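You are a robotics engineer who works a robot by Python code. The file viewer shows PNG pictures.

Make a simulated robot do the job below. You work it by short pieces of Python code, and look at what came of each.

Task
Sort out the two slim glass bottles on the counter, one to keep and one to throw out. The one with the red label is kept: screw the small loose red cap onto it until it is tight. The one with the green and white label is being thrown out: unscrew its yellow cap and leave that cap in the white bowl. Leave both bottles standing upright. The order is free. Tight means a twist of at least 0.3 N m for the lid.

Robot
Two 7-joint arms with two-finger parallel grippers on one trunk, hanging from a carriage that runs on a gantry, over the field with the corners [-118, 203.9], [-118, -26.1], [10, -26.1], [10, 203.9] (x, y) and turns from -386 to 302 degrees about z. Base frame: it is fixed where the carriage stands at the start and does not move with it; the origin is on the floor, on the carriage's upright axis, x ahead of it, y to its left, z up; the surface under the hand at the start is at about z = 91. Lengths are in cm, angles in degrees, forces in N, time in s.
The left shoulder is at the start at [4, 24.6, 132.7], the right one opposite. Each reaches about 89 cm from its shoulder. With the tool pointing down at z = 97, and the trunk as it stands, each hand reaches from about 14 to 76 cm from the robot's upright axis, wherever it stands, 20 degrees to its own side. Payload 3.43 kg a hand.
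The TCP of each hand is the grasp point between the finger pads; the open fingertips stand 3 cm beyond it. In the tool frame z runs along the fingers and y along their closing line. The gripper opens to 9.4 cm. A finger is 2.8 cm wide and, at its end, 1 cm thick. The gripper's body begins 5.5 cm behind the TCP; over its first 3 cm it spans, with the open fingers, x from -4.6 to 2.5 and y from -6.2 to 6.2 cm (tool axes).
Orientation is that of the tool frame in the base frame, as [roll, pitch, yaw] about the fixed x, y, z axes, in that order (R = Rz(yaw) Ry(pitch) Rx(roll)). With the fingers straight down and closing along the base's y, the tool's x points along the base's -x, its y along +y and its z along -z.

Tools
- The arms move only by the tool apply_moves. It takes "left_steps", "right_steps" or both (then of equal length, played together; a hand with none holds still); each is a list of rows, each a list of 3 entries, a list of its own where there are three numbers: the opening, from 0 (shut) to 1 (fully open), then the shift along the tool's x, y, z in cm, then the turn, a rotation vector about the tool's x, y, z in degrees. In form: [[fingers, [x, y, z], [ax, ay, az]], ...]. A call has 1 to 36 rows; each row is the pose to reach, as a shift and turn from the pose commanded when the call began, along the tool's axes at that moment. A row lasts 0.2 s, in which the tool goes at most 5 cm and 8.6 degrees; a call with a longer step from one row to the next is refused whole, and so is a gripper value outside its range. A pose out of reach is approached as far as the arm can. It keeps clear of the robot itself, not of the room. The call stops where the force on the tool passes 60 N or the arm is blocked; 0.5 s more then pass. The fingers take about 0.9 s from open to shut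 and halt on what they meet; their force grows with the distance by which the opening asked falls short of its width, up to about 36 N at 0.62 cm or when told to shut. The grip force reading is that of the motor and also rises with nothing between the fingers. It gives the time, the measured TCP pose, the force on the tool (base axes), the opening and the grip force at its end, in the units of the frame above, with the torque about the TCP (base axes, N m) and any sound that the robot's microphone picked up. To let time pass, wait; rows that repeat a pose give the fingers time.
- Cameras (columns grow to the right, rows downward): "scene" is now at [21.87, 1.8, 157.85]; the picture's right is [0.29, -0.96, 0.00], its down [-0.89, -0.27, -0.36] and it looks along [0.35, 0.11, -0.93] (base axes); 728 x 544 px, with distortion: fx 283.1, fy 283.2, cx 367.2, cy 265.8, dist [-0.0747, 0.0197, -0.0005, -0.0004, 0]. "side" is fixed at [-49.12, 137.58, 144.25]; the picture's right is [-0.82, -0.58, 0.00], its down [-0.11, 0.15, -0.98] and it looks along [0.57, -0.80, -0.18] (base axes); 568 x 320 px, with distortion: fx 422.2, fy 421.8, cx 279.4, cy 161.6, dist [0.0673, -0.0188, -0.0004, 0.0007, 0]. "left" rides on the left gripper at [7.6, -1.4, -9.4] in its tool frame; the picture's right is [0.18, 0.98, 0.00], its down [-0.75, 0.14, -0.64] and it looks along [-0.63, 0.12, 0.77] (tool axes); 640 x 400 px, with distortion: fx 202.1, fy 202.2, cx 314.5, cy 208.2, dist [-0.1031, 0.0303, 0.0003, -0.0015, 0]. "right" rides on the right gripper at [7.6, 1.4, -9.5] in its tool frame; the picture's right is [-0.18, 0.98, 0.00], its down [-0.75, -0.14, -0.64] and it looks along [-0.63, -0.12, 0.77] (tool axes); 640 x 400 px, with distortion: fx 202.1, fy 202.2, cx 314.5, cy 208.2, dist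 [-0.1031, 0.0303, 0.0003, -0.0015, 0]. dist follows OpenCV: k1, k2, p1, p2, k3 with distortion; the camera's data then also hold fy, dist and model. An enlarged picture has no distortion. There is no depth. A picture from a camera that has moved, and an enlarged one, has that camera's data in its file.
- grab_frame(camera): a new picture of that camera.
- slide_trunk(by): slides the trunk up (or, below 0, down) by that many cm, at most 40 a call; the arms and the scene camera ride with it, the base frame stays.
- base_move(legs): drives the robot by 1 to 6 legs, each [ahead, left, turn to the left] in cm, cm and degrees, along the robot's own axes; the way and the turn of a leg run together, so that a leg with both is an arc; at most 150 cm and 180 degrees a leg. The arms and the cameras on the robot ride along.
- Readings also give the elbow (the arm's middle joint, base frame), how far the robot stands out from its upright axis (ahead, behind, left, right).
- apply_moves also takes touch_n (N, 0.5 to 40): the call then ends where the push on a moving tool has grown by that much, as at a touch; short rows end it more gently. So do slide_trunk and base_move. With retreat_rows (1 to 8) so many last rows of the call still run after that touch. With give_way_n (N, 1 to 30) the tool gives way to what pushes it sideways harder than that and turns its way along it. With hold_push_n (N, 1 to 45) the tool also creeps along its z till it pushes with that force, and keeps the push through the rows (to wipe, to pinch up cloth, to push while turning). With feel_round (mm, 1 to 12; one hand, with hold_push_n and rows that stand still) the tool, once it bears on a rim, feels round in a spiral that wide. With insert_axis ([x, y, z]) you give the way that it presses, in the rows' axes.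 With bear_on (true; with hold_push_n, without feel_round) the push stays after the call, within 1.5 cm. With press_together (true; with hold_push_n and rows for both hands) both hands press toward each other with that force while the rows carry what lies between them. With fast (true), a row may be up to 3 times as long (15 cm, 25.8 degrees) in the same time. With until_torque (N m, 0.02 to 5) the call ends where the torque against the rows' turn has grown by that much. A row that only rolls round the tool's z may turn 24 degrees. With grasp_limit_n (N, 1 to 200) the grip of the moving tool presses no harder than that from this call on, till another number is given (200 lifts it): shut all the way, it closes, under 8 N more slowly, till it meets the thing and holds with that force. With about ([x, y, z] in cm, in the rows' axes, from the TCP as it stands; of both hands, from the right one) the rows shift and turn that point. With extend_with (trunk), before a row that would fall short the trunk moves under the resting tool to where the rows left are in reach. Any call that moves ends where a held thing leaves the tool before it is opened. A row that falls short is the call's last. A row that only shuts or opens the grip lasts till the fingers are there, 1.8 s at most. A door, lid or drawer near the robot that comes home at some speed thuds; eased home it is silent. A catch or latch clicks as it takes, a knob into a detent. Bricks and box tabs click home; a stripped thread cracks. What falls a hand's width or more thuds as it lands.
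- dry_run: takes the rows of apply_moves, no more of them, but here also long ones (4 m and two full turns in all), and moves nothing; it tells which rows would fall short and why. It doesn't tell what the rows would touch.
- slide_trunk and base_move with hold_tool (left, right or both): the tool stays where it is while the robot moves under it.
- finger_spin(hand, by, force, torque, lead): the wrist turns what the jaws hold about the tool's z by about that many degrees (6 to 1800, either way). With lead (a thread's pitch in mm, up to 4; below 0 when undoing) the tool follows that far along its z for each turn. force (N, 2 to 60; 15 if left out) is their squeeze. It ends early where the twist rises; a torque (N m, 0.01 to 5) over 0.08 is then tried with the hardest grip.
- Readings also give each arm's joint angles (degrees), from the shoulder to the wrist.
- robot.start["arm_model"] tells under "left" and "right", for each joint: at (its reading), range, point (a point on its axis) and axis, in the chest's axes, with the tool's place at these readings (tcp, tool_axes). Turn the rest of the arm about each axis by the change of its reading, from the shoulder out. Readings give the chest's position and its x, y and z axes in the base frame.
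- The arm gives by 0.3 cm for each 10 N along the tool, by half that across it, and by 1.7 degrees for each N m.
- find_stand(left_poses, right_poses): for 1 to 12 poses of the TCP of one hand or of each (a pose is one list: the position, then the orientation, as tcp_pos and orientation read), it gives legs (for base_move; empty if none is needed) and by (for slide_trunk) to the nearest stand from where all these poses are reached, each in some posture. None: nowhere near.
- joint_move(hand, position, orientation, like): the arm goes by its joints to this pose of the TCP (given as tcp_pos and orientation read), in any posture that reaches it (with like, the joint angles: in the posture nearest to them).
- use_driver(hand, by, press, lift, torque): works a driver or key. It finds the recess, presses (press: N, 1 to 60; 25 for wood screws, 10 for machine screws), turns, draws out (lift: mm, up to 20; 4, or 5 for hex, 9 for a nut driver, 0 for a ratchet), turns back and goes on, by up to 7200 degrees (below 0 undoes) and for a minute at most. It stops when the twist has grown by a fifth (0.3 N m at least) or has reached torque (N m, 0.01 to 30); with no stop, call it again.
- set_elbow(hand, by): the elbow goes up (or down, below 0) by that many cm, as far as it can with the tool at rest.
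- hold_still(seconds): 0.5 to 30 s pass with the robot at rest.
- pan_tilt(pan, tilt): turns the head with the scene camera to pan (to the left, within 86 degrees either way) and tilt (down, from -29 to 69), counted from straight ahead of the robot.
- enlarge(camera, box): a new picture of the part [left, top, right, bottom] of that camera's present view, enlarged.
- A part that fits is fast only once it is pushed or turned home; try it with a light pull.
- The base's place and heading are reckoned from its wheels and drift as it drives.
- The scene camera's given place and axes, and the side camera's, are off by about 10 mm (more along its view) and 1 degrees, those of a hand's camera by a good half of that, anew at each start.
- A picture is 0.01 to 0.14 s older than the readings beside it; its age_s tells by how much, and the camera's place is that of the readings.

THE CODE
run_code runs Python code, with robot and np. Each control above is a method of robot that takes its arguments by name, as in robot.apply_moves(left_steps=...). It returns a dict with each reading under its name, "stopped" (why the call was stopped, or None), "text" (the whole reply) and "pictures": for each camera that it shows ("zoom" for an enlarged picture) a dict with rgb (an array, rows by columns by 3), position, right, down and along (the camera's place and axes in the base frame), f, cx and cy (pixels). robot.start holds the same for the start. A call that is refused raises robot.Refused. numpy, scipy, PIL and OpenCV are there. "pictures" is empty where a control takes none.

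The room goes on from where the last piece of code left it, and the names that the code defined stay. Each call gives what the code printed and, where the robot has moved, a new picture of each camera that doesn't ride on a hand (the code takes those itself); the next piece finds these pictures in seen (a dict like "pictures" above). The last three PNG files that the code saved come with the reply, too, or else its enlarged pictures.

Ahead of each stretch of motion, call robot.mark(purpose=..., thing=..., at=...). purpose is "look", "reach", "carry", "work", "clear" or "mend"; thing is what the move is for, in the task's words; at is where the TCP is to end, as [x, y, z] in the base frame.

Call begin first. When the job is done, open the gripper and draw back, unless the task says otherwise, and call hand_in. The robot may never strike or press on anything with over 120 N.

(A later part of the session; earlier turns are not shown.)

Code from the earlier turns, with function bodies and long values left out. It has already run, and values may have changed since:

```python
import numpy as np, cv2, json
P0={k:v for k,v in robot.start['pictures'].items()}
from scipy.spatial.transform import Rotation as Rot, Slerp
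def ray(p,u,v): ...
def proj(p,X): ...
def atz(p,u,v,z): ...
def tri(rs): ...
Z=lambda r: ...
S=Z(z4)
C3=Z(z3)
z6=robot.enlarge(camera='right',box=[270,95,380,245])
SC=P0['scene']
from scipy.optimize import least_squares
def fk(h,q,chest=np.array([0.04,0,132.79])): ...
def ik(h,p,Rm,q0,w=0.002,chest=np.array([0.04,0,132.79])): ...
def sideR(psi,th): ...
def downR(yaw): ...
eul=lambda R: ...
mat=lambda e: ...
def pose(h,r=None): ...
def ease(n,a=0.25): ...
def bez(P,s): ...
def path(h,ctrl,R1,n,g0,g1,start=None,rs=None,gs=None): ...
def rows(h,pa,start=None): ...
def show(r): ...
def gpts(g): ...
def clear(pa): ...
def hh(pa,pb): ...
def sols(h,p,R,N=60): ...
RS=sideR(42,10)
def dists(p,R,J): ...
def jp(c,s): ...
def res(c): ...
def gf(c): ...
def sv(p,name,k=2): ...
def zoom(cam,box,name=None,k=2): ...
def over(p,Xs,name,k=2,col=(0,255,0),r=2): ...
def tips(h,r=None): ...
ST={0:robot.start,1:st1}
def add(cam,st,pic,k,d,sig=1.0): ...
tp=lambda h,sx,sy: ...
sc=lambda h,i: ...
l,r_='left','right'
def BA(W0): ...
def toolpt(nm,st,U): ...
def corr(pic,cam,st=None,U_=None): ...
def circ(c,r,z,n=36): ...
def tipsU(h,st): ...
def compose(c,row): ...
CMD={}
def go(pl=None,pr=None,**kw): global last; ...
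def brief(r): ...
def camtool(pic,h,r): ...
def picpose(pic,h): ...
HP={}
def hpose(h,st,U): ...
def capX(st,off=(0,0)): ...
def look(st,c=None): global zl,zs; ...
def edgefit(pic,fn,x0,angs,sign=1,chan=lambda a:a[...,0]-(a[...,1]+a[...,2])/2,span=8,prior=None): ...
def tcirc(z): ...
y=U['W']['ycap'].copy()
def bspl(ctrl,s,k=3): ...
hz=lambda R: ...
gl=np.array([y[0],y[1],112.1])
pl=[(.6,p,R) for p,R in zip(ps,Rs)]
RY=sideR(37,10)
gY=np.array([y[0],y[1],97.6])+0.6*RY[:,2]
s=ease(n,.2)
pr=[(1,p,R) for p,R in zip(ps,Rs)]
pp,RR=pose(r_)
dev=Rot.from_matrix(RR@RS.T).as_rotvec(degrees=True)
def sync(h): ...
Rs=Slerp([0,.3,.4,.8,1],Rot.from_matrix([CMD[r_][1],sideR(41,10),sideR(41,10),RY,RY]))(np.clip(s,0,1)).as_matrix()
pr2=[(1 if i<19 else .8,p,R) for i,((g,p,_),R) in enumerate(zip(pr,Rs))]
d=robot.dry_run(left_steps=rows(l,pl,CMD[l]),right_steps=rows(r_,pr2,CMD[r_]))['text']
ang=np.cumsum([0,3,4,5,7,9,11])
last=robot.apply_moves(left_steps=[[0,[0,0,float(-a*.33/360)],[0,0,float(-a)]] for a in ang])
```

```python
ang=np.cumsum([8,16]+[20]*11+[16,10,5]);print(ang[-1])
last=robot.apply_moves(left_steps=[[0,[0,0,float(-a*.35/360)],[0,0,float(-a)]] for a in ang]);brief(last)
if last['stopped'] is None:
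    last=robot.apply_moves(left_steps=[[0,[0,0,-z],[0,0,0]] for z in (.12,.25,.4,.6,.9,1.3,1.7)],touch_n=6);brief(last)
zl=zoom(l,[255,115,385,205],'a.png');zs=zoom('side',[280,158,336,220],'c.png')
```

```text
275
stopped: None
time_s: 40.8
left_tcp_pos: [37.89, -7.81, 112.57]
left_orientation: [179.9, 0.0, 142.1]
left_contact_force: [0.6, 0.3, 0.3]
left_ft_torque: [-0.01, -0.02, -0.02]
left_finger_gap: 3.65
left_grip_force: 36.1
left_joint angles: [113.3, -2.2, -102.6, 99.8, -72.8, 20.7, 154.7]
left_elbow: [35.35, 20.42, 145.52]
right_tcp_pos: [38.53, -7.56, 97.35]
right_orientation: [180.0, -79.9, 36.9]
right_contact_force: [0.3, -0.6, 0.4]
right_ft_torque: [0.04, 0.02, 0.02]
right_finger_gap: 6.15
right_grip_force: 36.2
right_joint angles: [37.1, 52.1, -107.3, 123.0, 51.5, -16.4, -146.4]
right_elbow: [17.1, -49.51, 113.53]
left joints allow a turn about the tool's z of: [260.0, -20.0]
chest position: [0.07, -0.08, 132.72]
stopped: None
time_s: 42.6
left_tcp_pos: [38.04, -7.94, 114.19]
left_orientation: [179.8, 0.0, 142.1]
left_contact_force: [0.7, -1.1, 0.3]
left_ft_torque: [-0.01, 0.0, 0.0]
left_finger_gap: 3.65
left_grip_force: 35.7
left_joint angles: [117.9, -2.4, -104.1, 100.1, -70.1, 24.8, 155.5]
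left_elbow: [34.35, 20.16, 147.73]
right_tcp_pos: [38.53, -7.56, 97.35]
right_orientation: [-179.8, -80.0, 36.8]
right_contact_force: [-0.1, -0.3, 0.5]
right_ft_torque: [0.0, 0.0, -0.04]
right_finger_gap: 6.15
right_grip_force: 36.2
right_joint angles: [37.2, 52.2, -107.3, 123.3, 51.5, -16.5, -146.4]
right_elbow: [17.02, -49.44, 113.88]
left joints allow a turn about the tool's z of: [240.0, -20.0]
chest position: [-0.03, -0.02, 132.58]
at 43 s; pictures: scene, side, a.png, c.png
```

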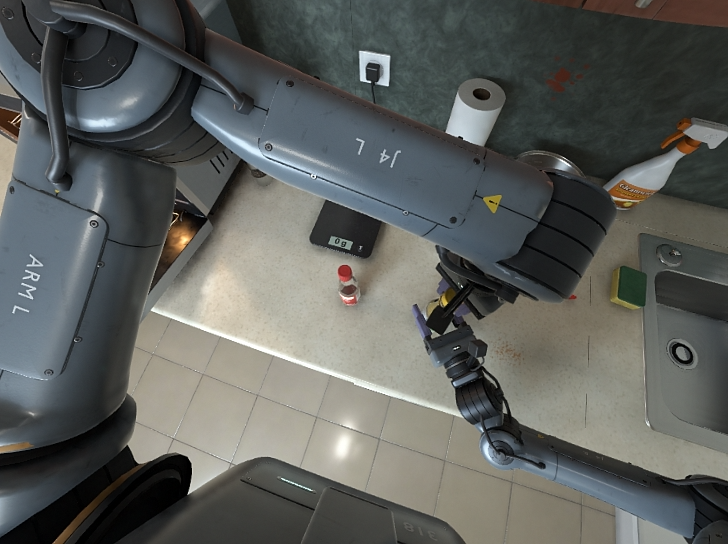

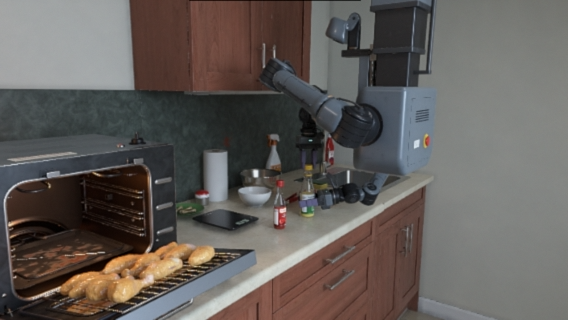

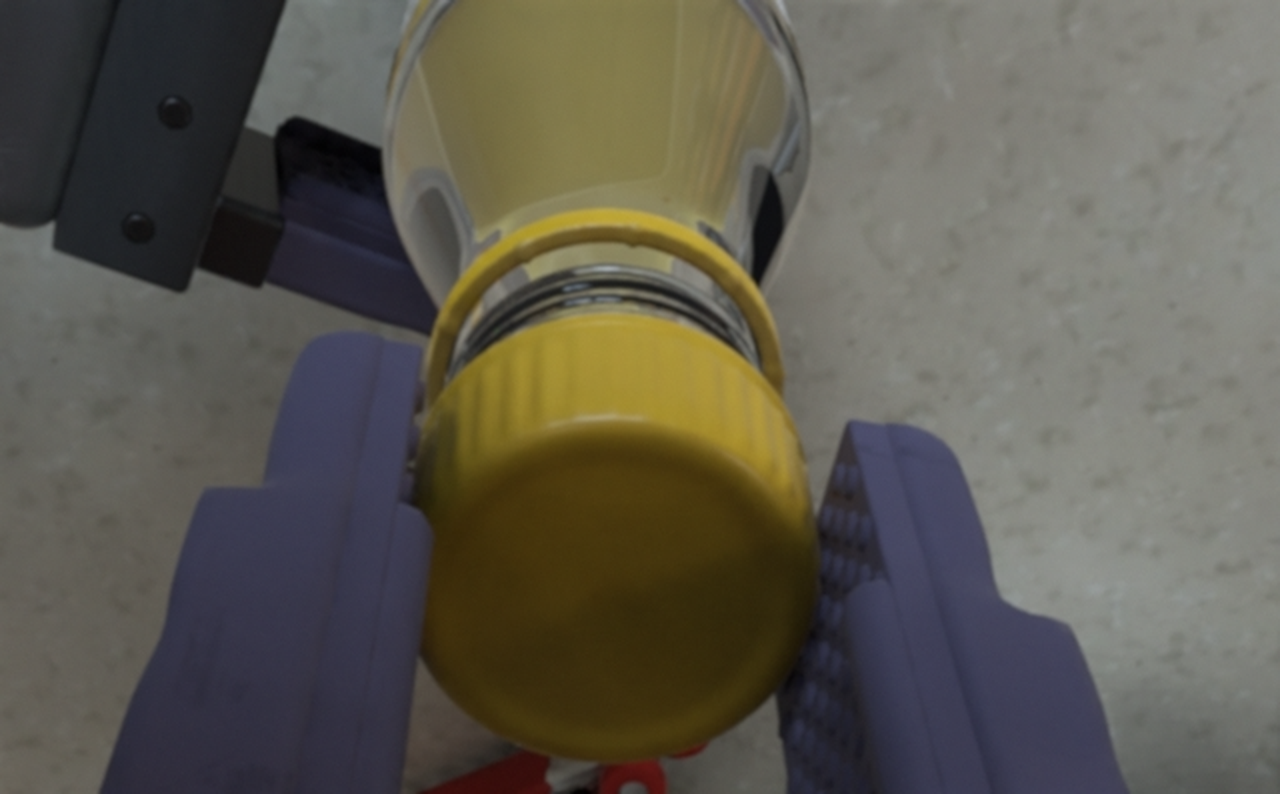

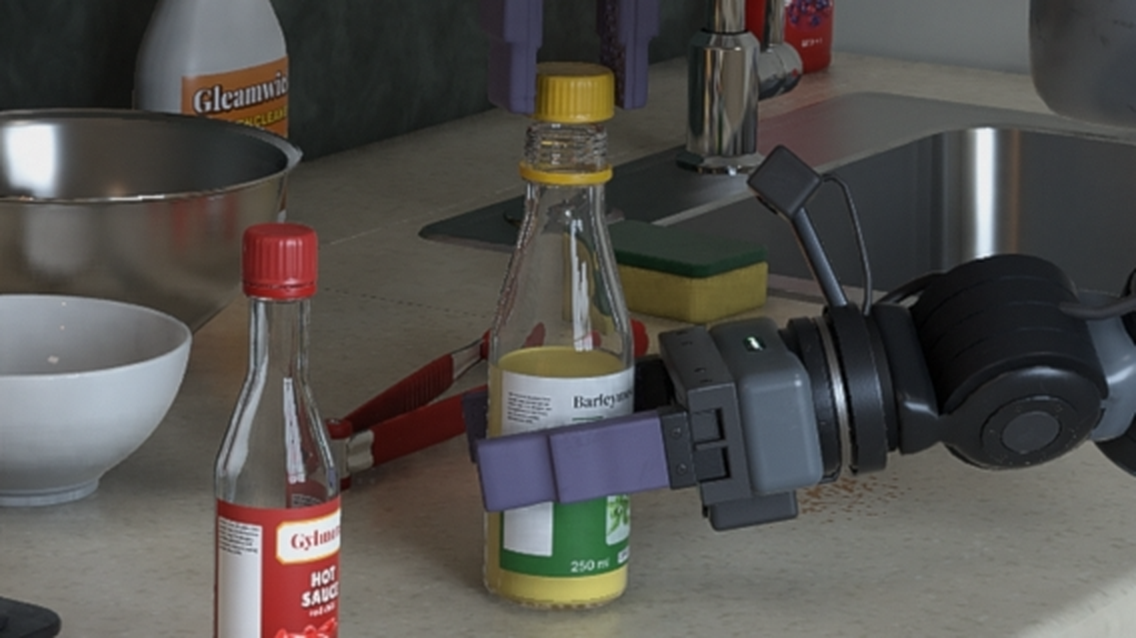

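```python
cS=corr(S,'side');cC3=corr(C3,'scene');cR=corr(Z(z6),r_,0);cSC=corr(SC,'scene')
pts=[(cC3,[(273,127),(449,137),(357,55),(365,206),(297,76),(425,82),(300,177),(425,183)]),(cR,[(290,316),(417,318),(354,367)]),(cS,[(139/2,233/2),(390/2,232/2),(264/2,201/2),(264/2,262/2)])]
def fb(x):
    o=[]
    for p,uv in pts:
        P=proj(p,circ(x,x[3],x[2],2000));o+=[np.linalg.norm(P-np.array(u),axis=1).min() for u in uv]
    return o
sb=least_squares(fb,[65.5,-7.7,97,6.9],diff_step=1e-4);print('bowl',sb.x,sb.fun)
B=sb.x
for z in (91.5,92,92.5): print('floor',atz(cC3,343,162,z),atz(cC3,306,160,z),atz(cC3,381,164,z))
print('roll top',tri([ray(cSC,481,94),ray(corr(P0['side'],'side'),215,150.5)]))
o,d1=ray(cSC,1050/2,0);_,d2=ray(cSC,1450/2,54/2);nn=np.cross(d1,d2)
for uv in ((189,91),(250,90.5),(307,90.5)):
    o2,d=ray(corr(P0['side'],'side'),*uv);print('cab',o2+d*((o-o2)@nn)/(d@nn))
sync(l);sync(r_)
qn=np.array(last['left_joint angles'])
for tilt in (0,10,15,20,25):
    Rb=downR(150)@Rot.from_rotvec([0,-tilt,0],degrees=True).as_matrix()
    pb=np.array([B[0]-.5,B[1]+.3,92.0+1.85*np.sin(np.radians(tilt))])-3.3*Rb[:,2]
    q,e=ik(l,pb,Rb,qn);print(tilt,Rb[:,2],pb,q,round(e,2))
    print(robot.dry_run(left_steps=rows(l,[(0,pb+[-2,0,8],Rb),(0,pb,Rb)],CMD[l]))['text'])
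```

```text
bowl [65.23 -7.09 97.8   7.42] [0.75 0.35 0.72 1.17 1.63 2.05 0.54 3.43 0.64 0.14 0.93 0.23 2.36 0.06 0.68]
floor [65.57 -7.14 91.5 ] [64.78 -3.83 91.5 ] [ 66.38 -10.52  91.5 ]
floor [65.24 -7.07 92.  ] [64.46 -3.79 92.  ] [ 66.05 -10.43  92.  ]
floor [64.91 -7.   92.5 ] [64.14 -3.74 92.5 ] [ 65.71 -10.34  92.5 ]
roll top (array([ 87.  ,  -4.81, 114.31]), [0.0, 0.0])
cab [ 62.5   33.3  142.22]
cab [ 62.38  -0.5  142.47]
cab [ 63.07 -47.08 142.47]
0 [ 0.  0. -1.] [64.73 -6.79 95.3 ] [  88.14  -23.   -147.     27.34  -46.04   44.05  132.72] 2.63
left hand would fall short: row 1, 2 (row 1: joint 2, 3 at its end (1 is at the shoulder); short by 1.6 cm and 1.0 degrees; the last pose is in reach with the trunk moved by -5.0 cm; with extend_with the robot looks for a place from which the rows are in reach)
10 [ 0.15 -0.09 -0.98] [64.23 -6.5  95.57] [  91.21  -21.15 -146.58   35.1   -40.21   37.03  138.74] 0.0
every row is in reach
15 [ 0.22 -0.13 -0.97] [63.99 -6.36 95.67] [  92.46  -14.39 -134.11   44.7   -44.04   22.09  133.71] 0.0
every row is in reach
20 [ 0.3  -0.17 -0.94] [63.75 -6.22 95.73] [  93.26   -8.97 -129.14   53.77  -42.2    11.64  133.88] 0.0
every row is in reach
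25 [ 0.37 -0.21 -0.91] [63.52 -6.09 95.77] [  93.73   -4.87 -127.37   61.17  -38.81    3.4   134.79] 0.0
every row is in reach
at 43 s; pictures: scene, side
```

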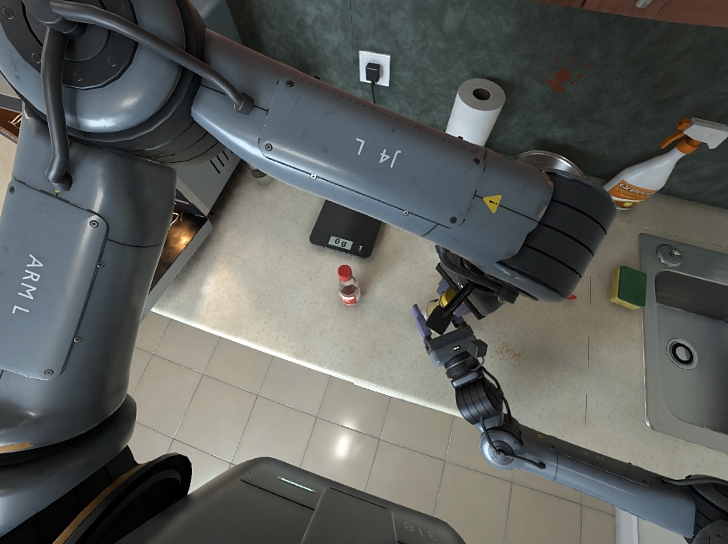

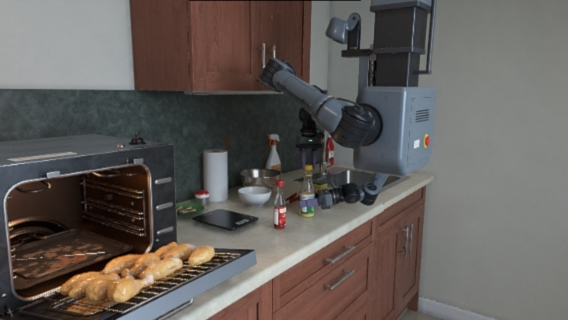

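```python
tilt=14
Rb=downR(148)@Rot.from_rotvec([0,-tilt,0],degrees=True).as_matrix()
pb=np.array([B[0]-.1,B[1]+.1,92.0+1.85*np.sin(np.radians(tilt))])-3.3*Rb[:,2]
n=16;p0=CMD[l][0]
pl=path(l,[p0+[0,0,5.5],[52,-7.3,117],pb+[-1.8,1,11],pb+[0,0,1.2]],Rb,n,0,0,start=CMD[l],rs=lambda s:(s-.1)/.6)
back=CMD[r_][0]-12*CMD[r_][1][:,2]
pr=[(0,*CMD[r_])]*2+[(1,*CMD[r_])]*4+path(r_,[back],CMD[r_][1],10,1,1,start=CMD[r_])
q=qn
for a,b in zip(pl,pr):
    q,e=ik(l,a[1],a[2],q,w=.01);J=fk(l,q)[2];X=gpts(.39)@a[2].T+a[1]
    print(a[1],J[4],round(hh([(.39,*a[1:])],[b]),1),[float(v) for v in clear([(.39,*a[1:])])[0].values()],'rim',np.hypot(np.hypot(X[:,0]-B[0],X[:,1]-B[1])-B[3],X[:,2]-B[2]).min().round(1))
d=robot.dry_run(left_steps=rows(l,pl,CMD[l]),right_steps=rows(r_,pr,CMD[r_]))['text'];print(d)
```

```text
[ 37.96  -7.99 114.41] [ 34.71  -7.28 140.49] 3.3 [14.2, 0.7] rim 21.5
[ 38.09  -7.98 115.02] [ 34.74  -7.28 141.06] 3.7 [14.3, 1.3] rim 21.8
[ 38.63  -7.95 115.82] [ 35.13  -7.28 141.79] 4.5 [14.5, 2.1] rim 21.9
[ 39.98  -7.87 116.5 ] [ 35.94  -6.9  142.41] 5.8 [14.8, 2.8] rim 21.5
[ 42.17  -7.72 116.68] [ 37.52  -6.43 142.51] 6.8 [15.3, 2.9] rim 20.2
[ 44.88  -7.53 116.23] [ 39.65  -5.95 142.  ] 8.4 [15.5, 2.8] rim 18.3
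[ 47.9   -7.29 115.21] [ 42.12  -5.43 140.91] 10.9 [14.3, 4.6] rim 16.0
[ 51.05  -7.03 113.65] [ 44.74  -4.88 139.26] 13.1 [13.1, 7.5] rim 13.6
[ 54.17  -6.78 111.61] [ 47.32  -4.3  137.11] 13.7 [12.3, 7.4] rim 11.0
[ 57.1   -6.54 109.16] [ 49.71  -3.74 134.52] 15.7 [12.4, 6.7] rim 8.1
[ 59.72  -6.37 106.37] [ 52.01  -3.53 131.62] 17.9 [13.4, 7.7] rim 5.3
[ 61.88  -6.29 103.33] [ 53.99  -3.65 128.48] 18.5 [14.3, 9.4] rim 2.7
[ 63.33  -6.32 100.53] [ 55.24  -3.88 125.57] 19.6 [15.3, 10.4] rim 2.8
[64.06 -6.42 98.49] [ 55.83  -4.11 123.44] 21.1 [16.0, 11.0] rim 3.0
[64.37 -6.52 97.26] [ 56.05  -4.29 122.14] 22.0 [16.3, 11.2] rim 3.1
[64.45 -6.56 96.85] [ 56.1   -4.36 121.71] 22.3 [16.4, 11.3] rim 3.1
every row is in reach
at 43 s; pictures: scene, side
```

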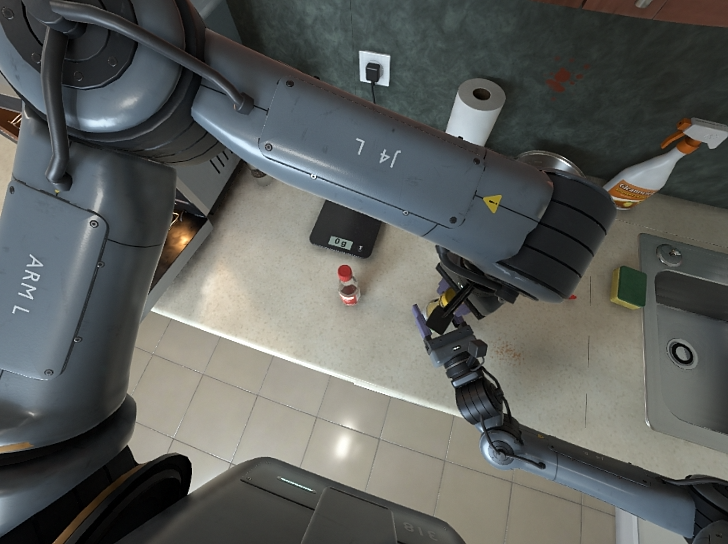

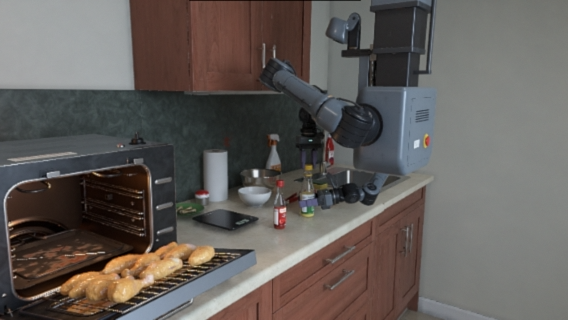

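```python
pr=[(1,*CMD[r_])]*5+path(r_,[back],CMD[r_][1],11,1,1,start=CMD[r_])
robot.mark(purpose='carry',thing='yellow cap into the white bowl',at=pb.tolist())
go(pl=pl,pr=pr)
if last['stopped'] is None:
    go(pl=[(0,pb+[0,0,dz],Rb) for dz in (.85,.55,.3,.1,-.1,-.3,-.5,-.7)],touch_n=3)
zl=zoom(l,[200,70,440,240],'a.png');zs=zoom('side',[225,155,335,235],'c.png')
```

```text
stopped: None
time_s: 46.1
left_tcp_pos: [64.33, -6.74, 96.78]
left_orientation: [-179.9, 13.9, 147.6]
left_contact_force: [-0.1, 0.3, -0.4]
left_ft_torque: [-0.05, -0.01, 0.03]
left_finger_gap: 3.65
left_grip_force: 35.4
left_joint angles: [89.3, -15.4, -125.5, 36.3, -53.2, 20.9, 120.9]
left_elbow: [36.14, 13.12, 130.44]
right_tcp_pos: [28.76, -14.85, 99.56]
right_orientation: [-179.9, -79.9, 36.9]
right_contact_force: [-0.2, 0.2, 0.3]
right_ft_torque: [0.0, -0.01, 0.01]
right_finger_gap: 9.36
right_grip_force: 0.1
right_joint angles: [30.3, 68.0, -116.4, 135.9, 58.8, -2.4, -155.2]
right_elbow: [10.54, -54.97, 118.87]
left joints allow a turn about the tool's z of: [310.0, -170.0]
right joints allow a turn about the tool's z of: [320.0, -10.0]
chest position: [-0.04, -0.02, 132.55]
stopped: stopped in row 7 (left hand): the force on the tool changed by as much as was asked; the commanded pose now lies on the row's line, as far along as the tool got
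time_s: 48.0
left_tcp_pos: [64.36, -6.61, 95.38]
left_orientation: [-179.9, 13.9, 147.6]
left_contact_force: [0.6, -0.2, 0.9]
left_ft_torque: [-0.04, 0.03, 0.0]
left_finger_gap: 3.65
left_grip_force: 36.0
left_joint angles: [87.5, -16.2, -126.5, 33.9, -52.4, 21.2, 120.3]
left_elbow: [35.91, 12.75, 129.44]
right_tcp_pos: [28.77, -14.83, 99.56]
right_orientation: [-179.8, -79.9, 36.7]
right_contact_force: [-0.2, -0.5, 0.2]
right_ft_torque: [-0.05, -0.03, 0.02]
right_finger_gap: 9.36
right_grip_force: 0.1
right_joint angles: [30.3, 68.0, -116.4, 135.9, 58.8, -2.4, -155.2]
right_elbow: [10.54, -54.97, 118.87]
left joints allow a turn about the tool's z of: [310.0, -100.0]
chest position: [-0.03, -0.02, 132.55]
stopped in row 7 (left hand): the force on the tool changed by as much as was asked; the commanded pose now lies on the row's line, as far along as the tool got
at 48 s; pictures: scene, side, a.png, c.png
```

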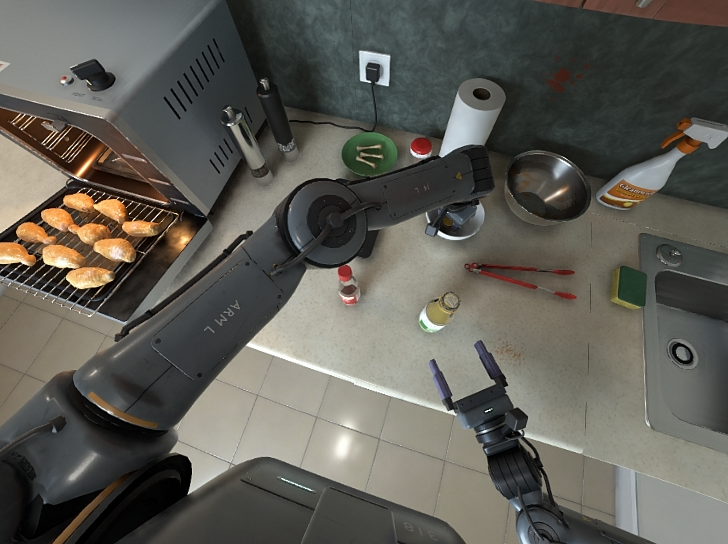

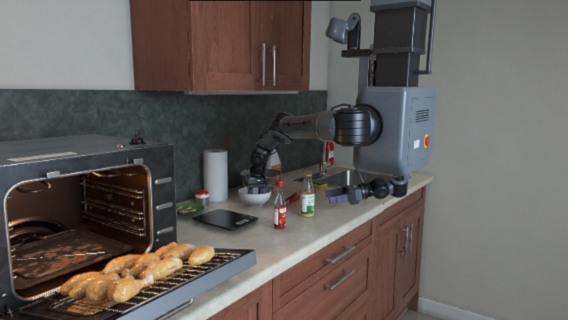

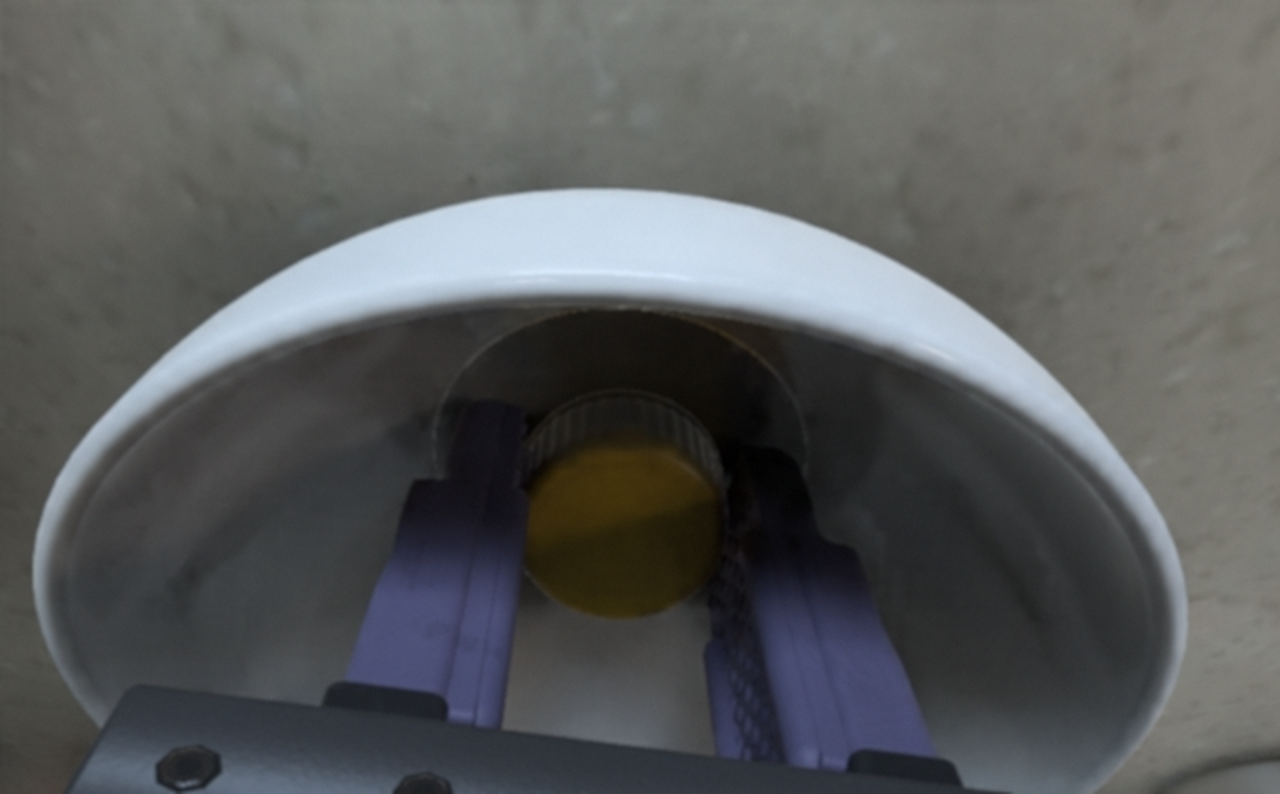

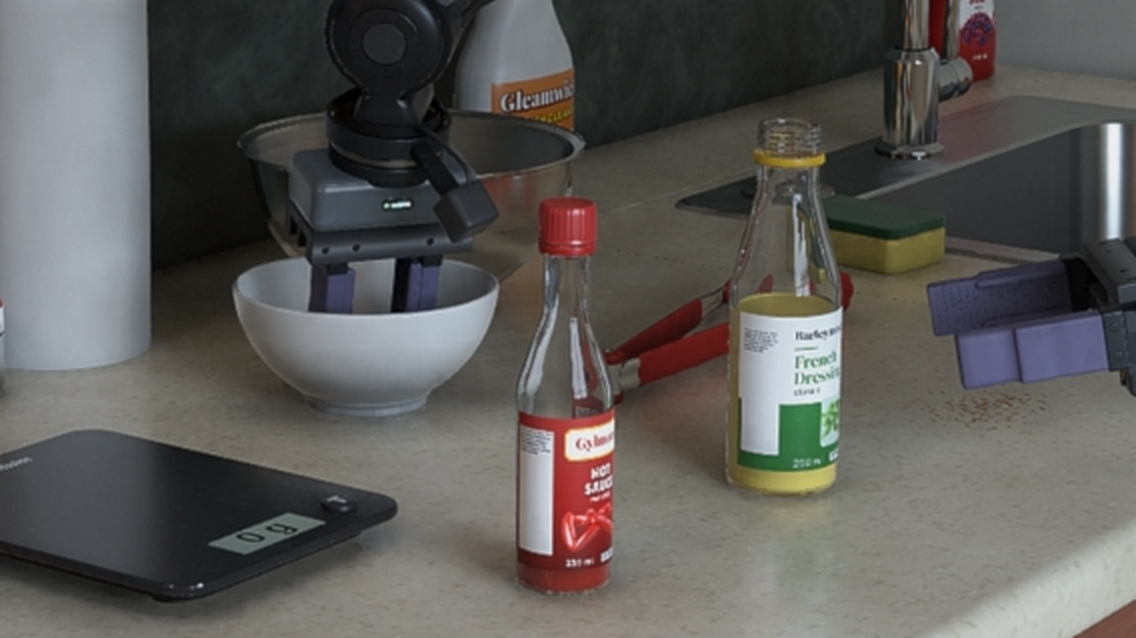

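```python
sync(l);sync(r_)
p0,R0_=CMD[l];end=np.array([54,4,116.])
n=12
pl=[(.48,p0,R0_)]+path(l,[p0+[-1.2,.8,8],[60,-3,111],end],R0_,n,.48,1,start=CMD[l],gs=lambda s:(s-.3)/.4)
pr=[(1,*CMD[r_])]+path(r_,[CMD[r_][0]+[-4,-3.5,0]],CMD[r_][1],n,1,1,start=CMD[r_])
print(clear(pl),clear(pr[-1:]))
d=robot.dry_run(left_steps=rows(l,pl,CMD[l]),right_steps=rows(r_,pr,CMD[r_]))['text'];print(d)
if 'left hand' not in d:
    robot.mark(purpose='clear',thing='yellow cap in the white bowl',at=end.tolist())
    go(pl=pl,pr=pr if d.startswith('every') else None)
    zoom('scene',[290,170,520,345],'a.png');zoom('side',[225,155,335,235],'c.png');zoom(l,[120,60,440,300],'b.png')
```

```text
({'red': np.float64(11.5), 'yel': np.float64(10.4)}, np.float64(92.3)) ({'red': np.float64(25.0), 'yel': np.float64(11.1)}, np.float64(95.9))
every row is in reach
stopped: None
time_s: 51.5
left_tcp_pos: [53.99, 3.97, 115.98]
left_orientation: [-179.9, 14.3, 147.8]
left_contact_force: [-0.5, -0.1, 0.0]
left_ft_torque: [0.01, -0.02, 0.03]
left_finger_gap: 9.38
left_grip_force: 0.0
left_joint angles: [114.0, 18.5, -107.2, 93.9, -68.4, 12.2, 135.1]
left_elbow: [34.61, 32.63, 145.04]
right_tcp_pos: [25.0, -18.35, 99.55]
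right_orientation: [-179.8, -79.9, 36.7]
right_contact_force: [0.3, -0.6, -0.7]
right_ft_torque: [0.01, -0.03, -0.03]
right_finger_gap: 9.36
right_grip_force: 0.1
right_joint angles: [26.0, 74.8, -119.8, 137.2, 60.6, 6.9, -156.0]
right_elbow: [7.4, -56.7, 121.58]
left joints allow a turn about the tool's z of: [330.0, -40.0]
right joints allow a turn about the tool's z of: [320.0, -10.0]
chest position: [-0.03, -0.03, 132.54]
at 52 s; pictures: scene, side, a.png, c.png, b.png
```

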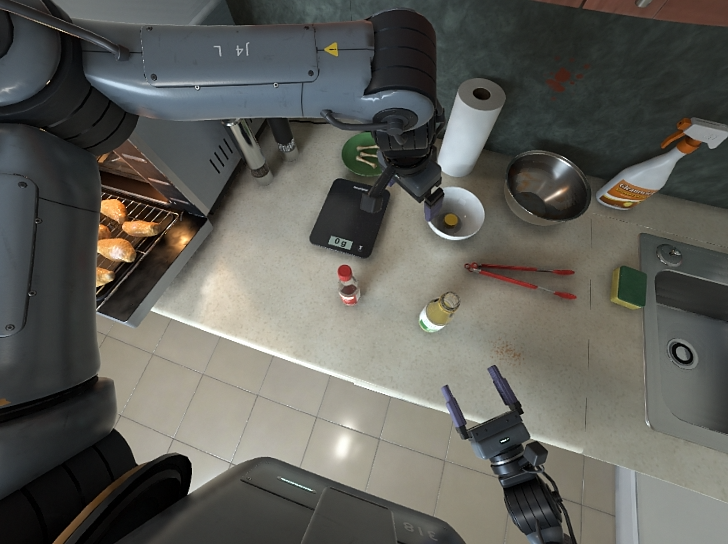

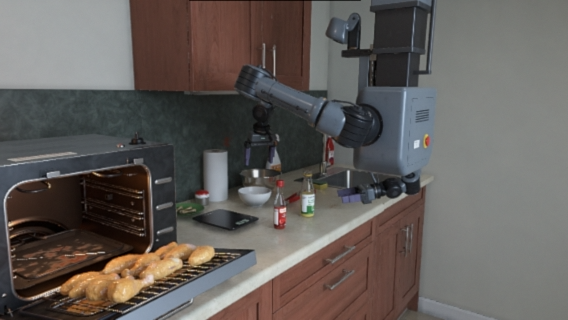

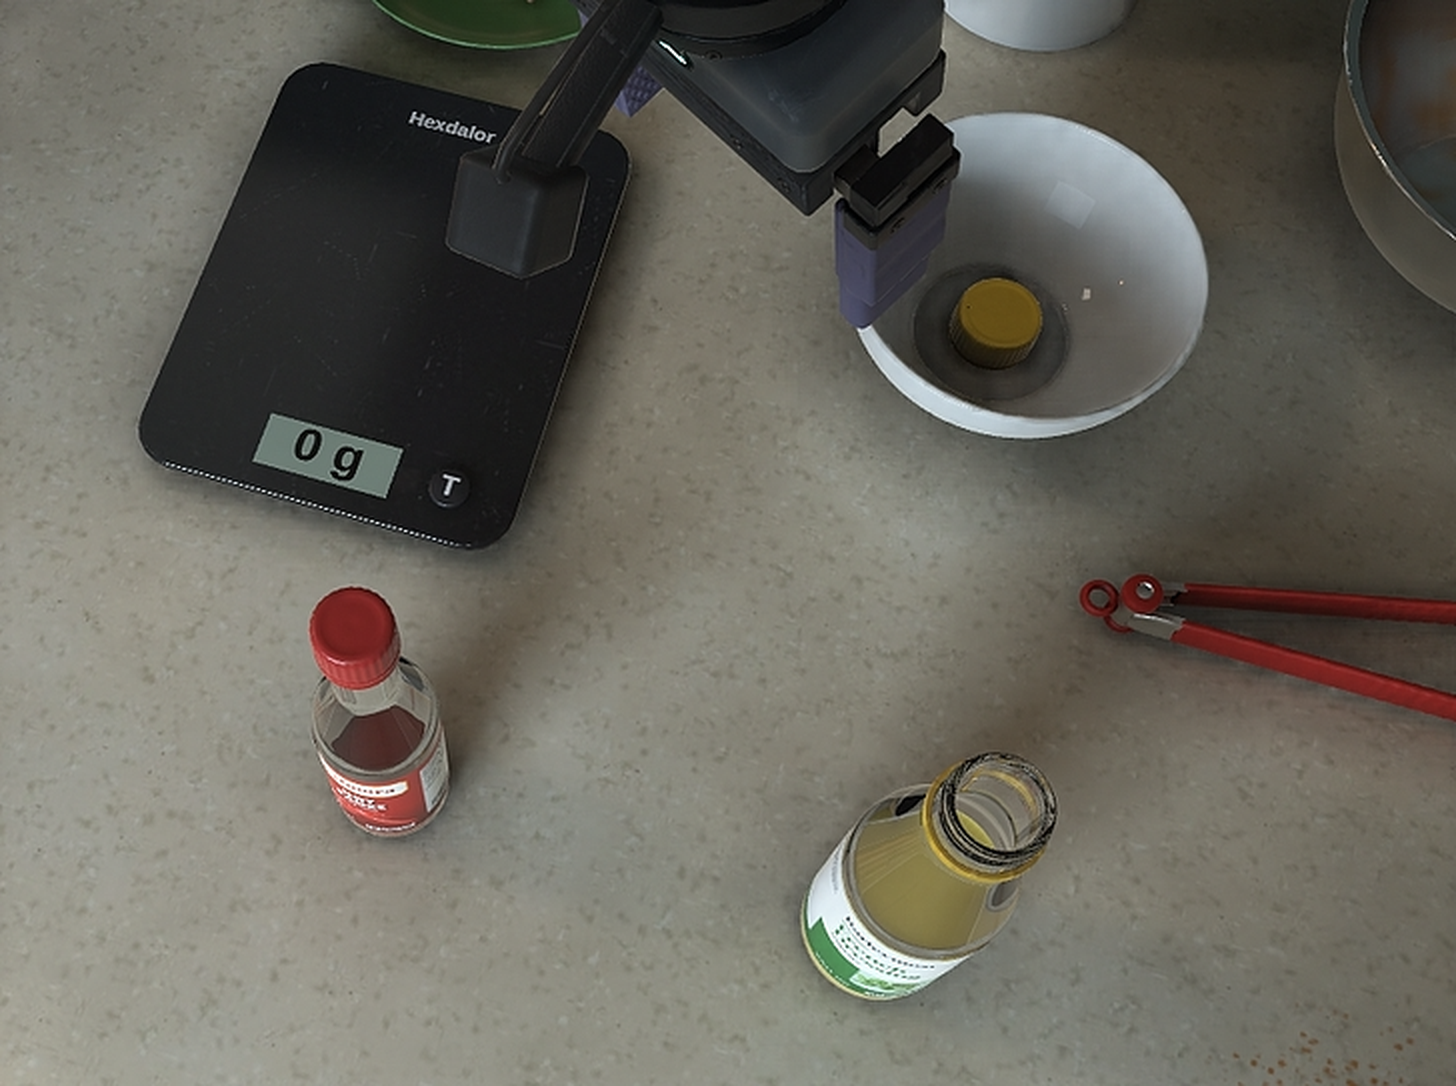

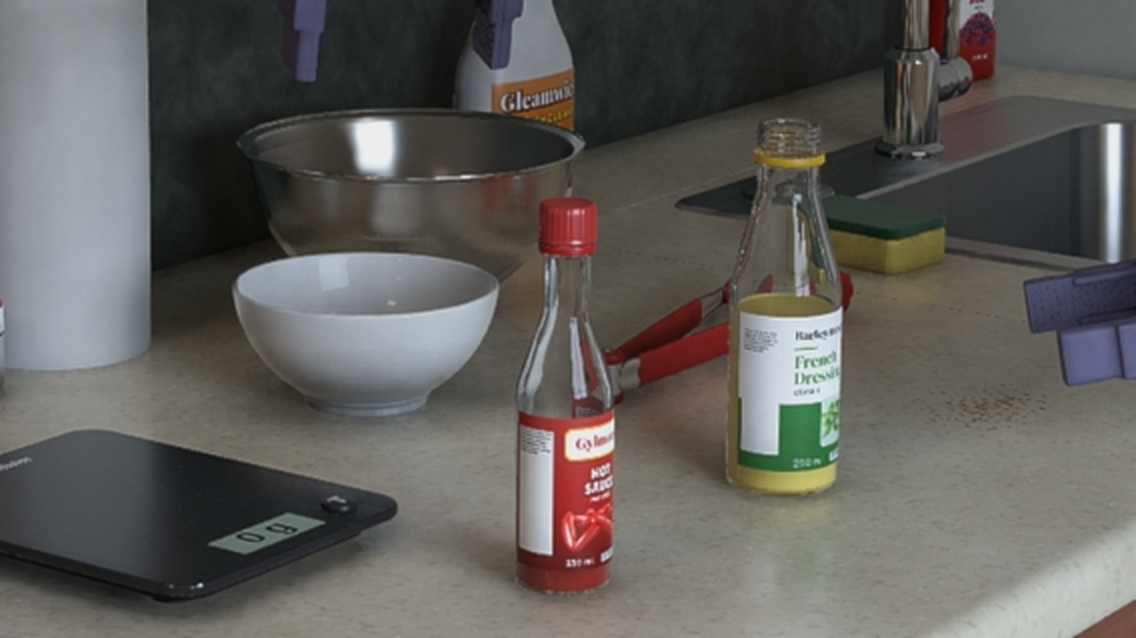

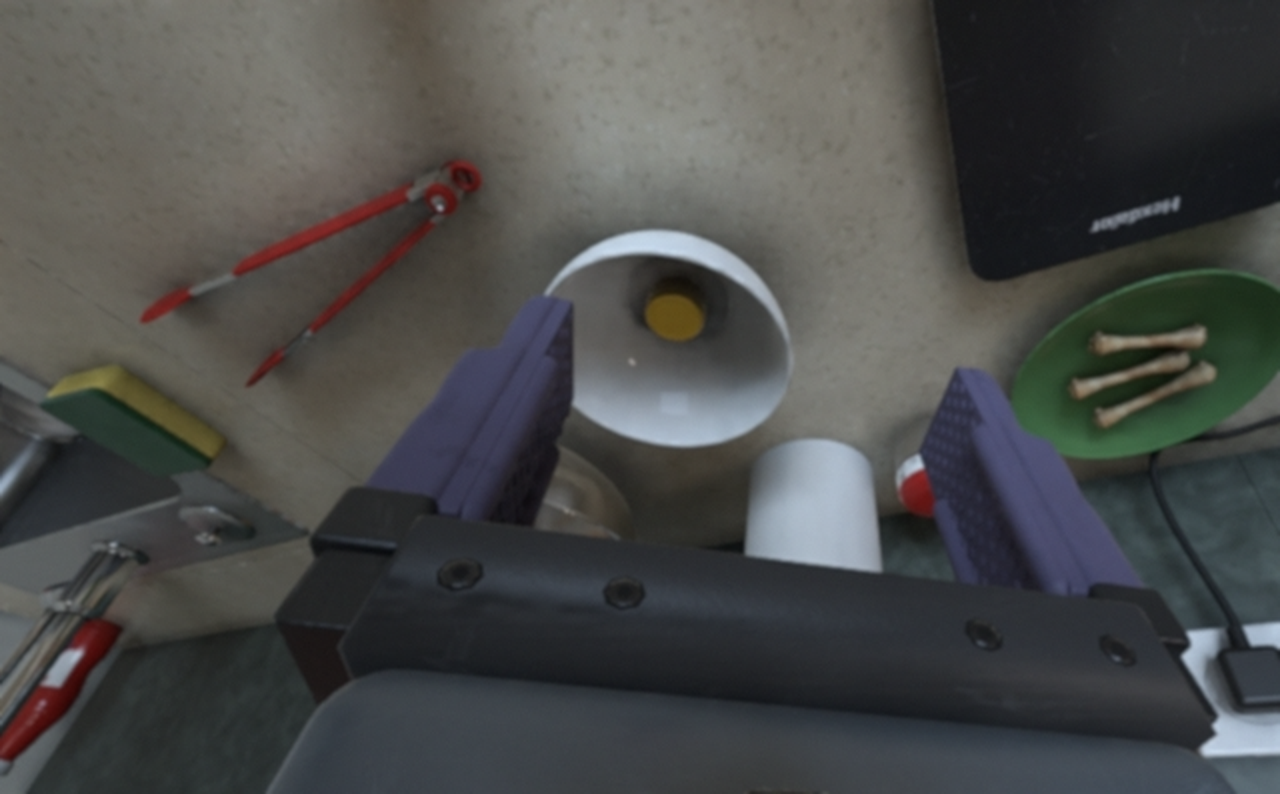

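Request:
hand_in()

```text
Handed in.
```

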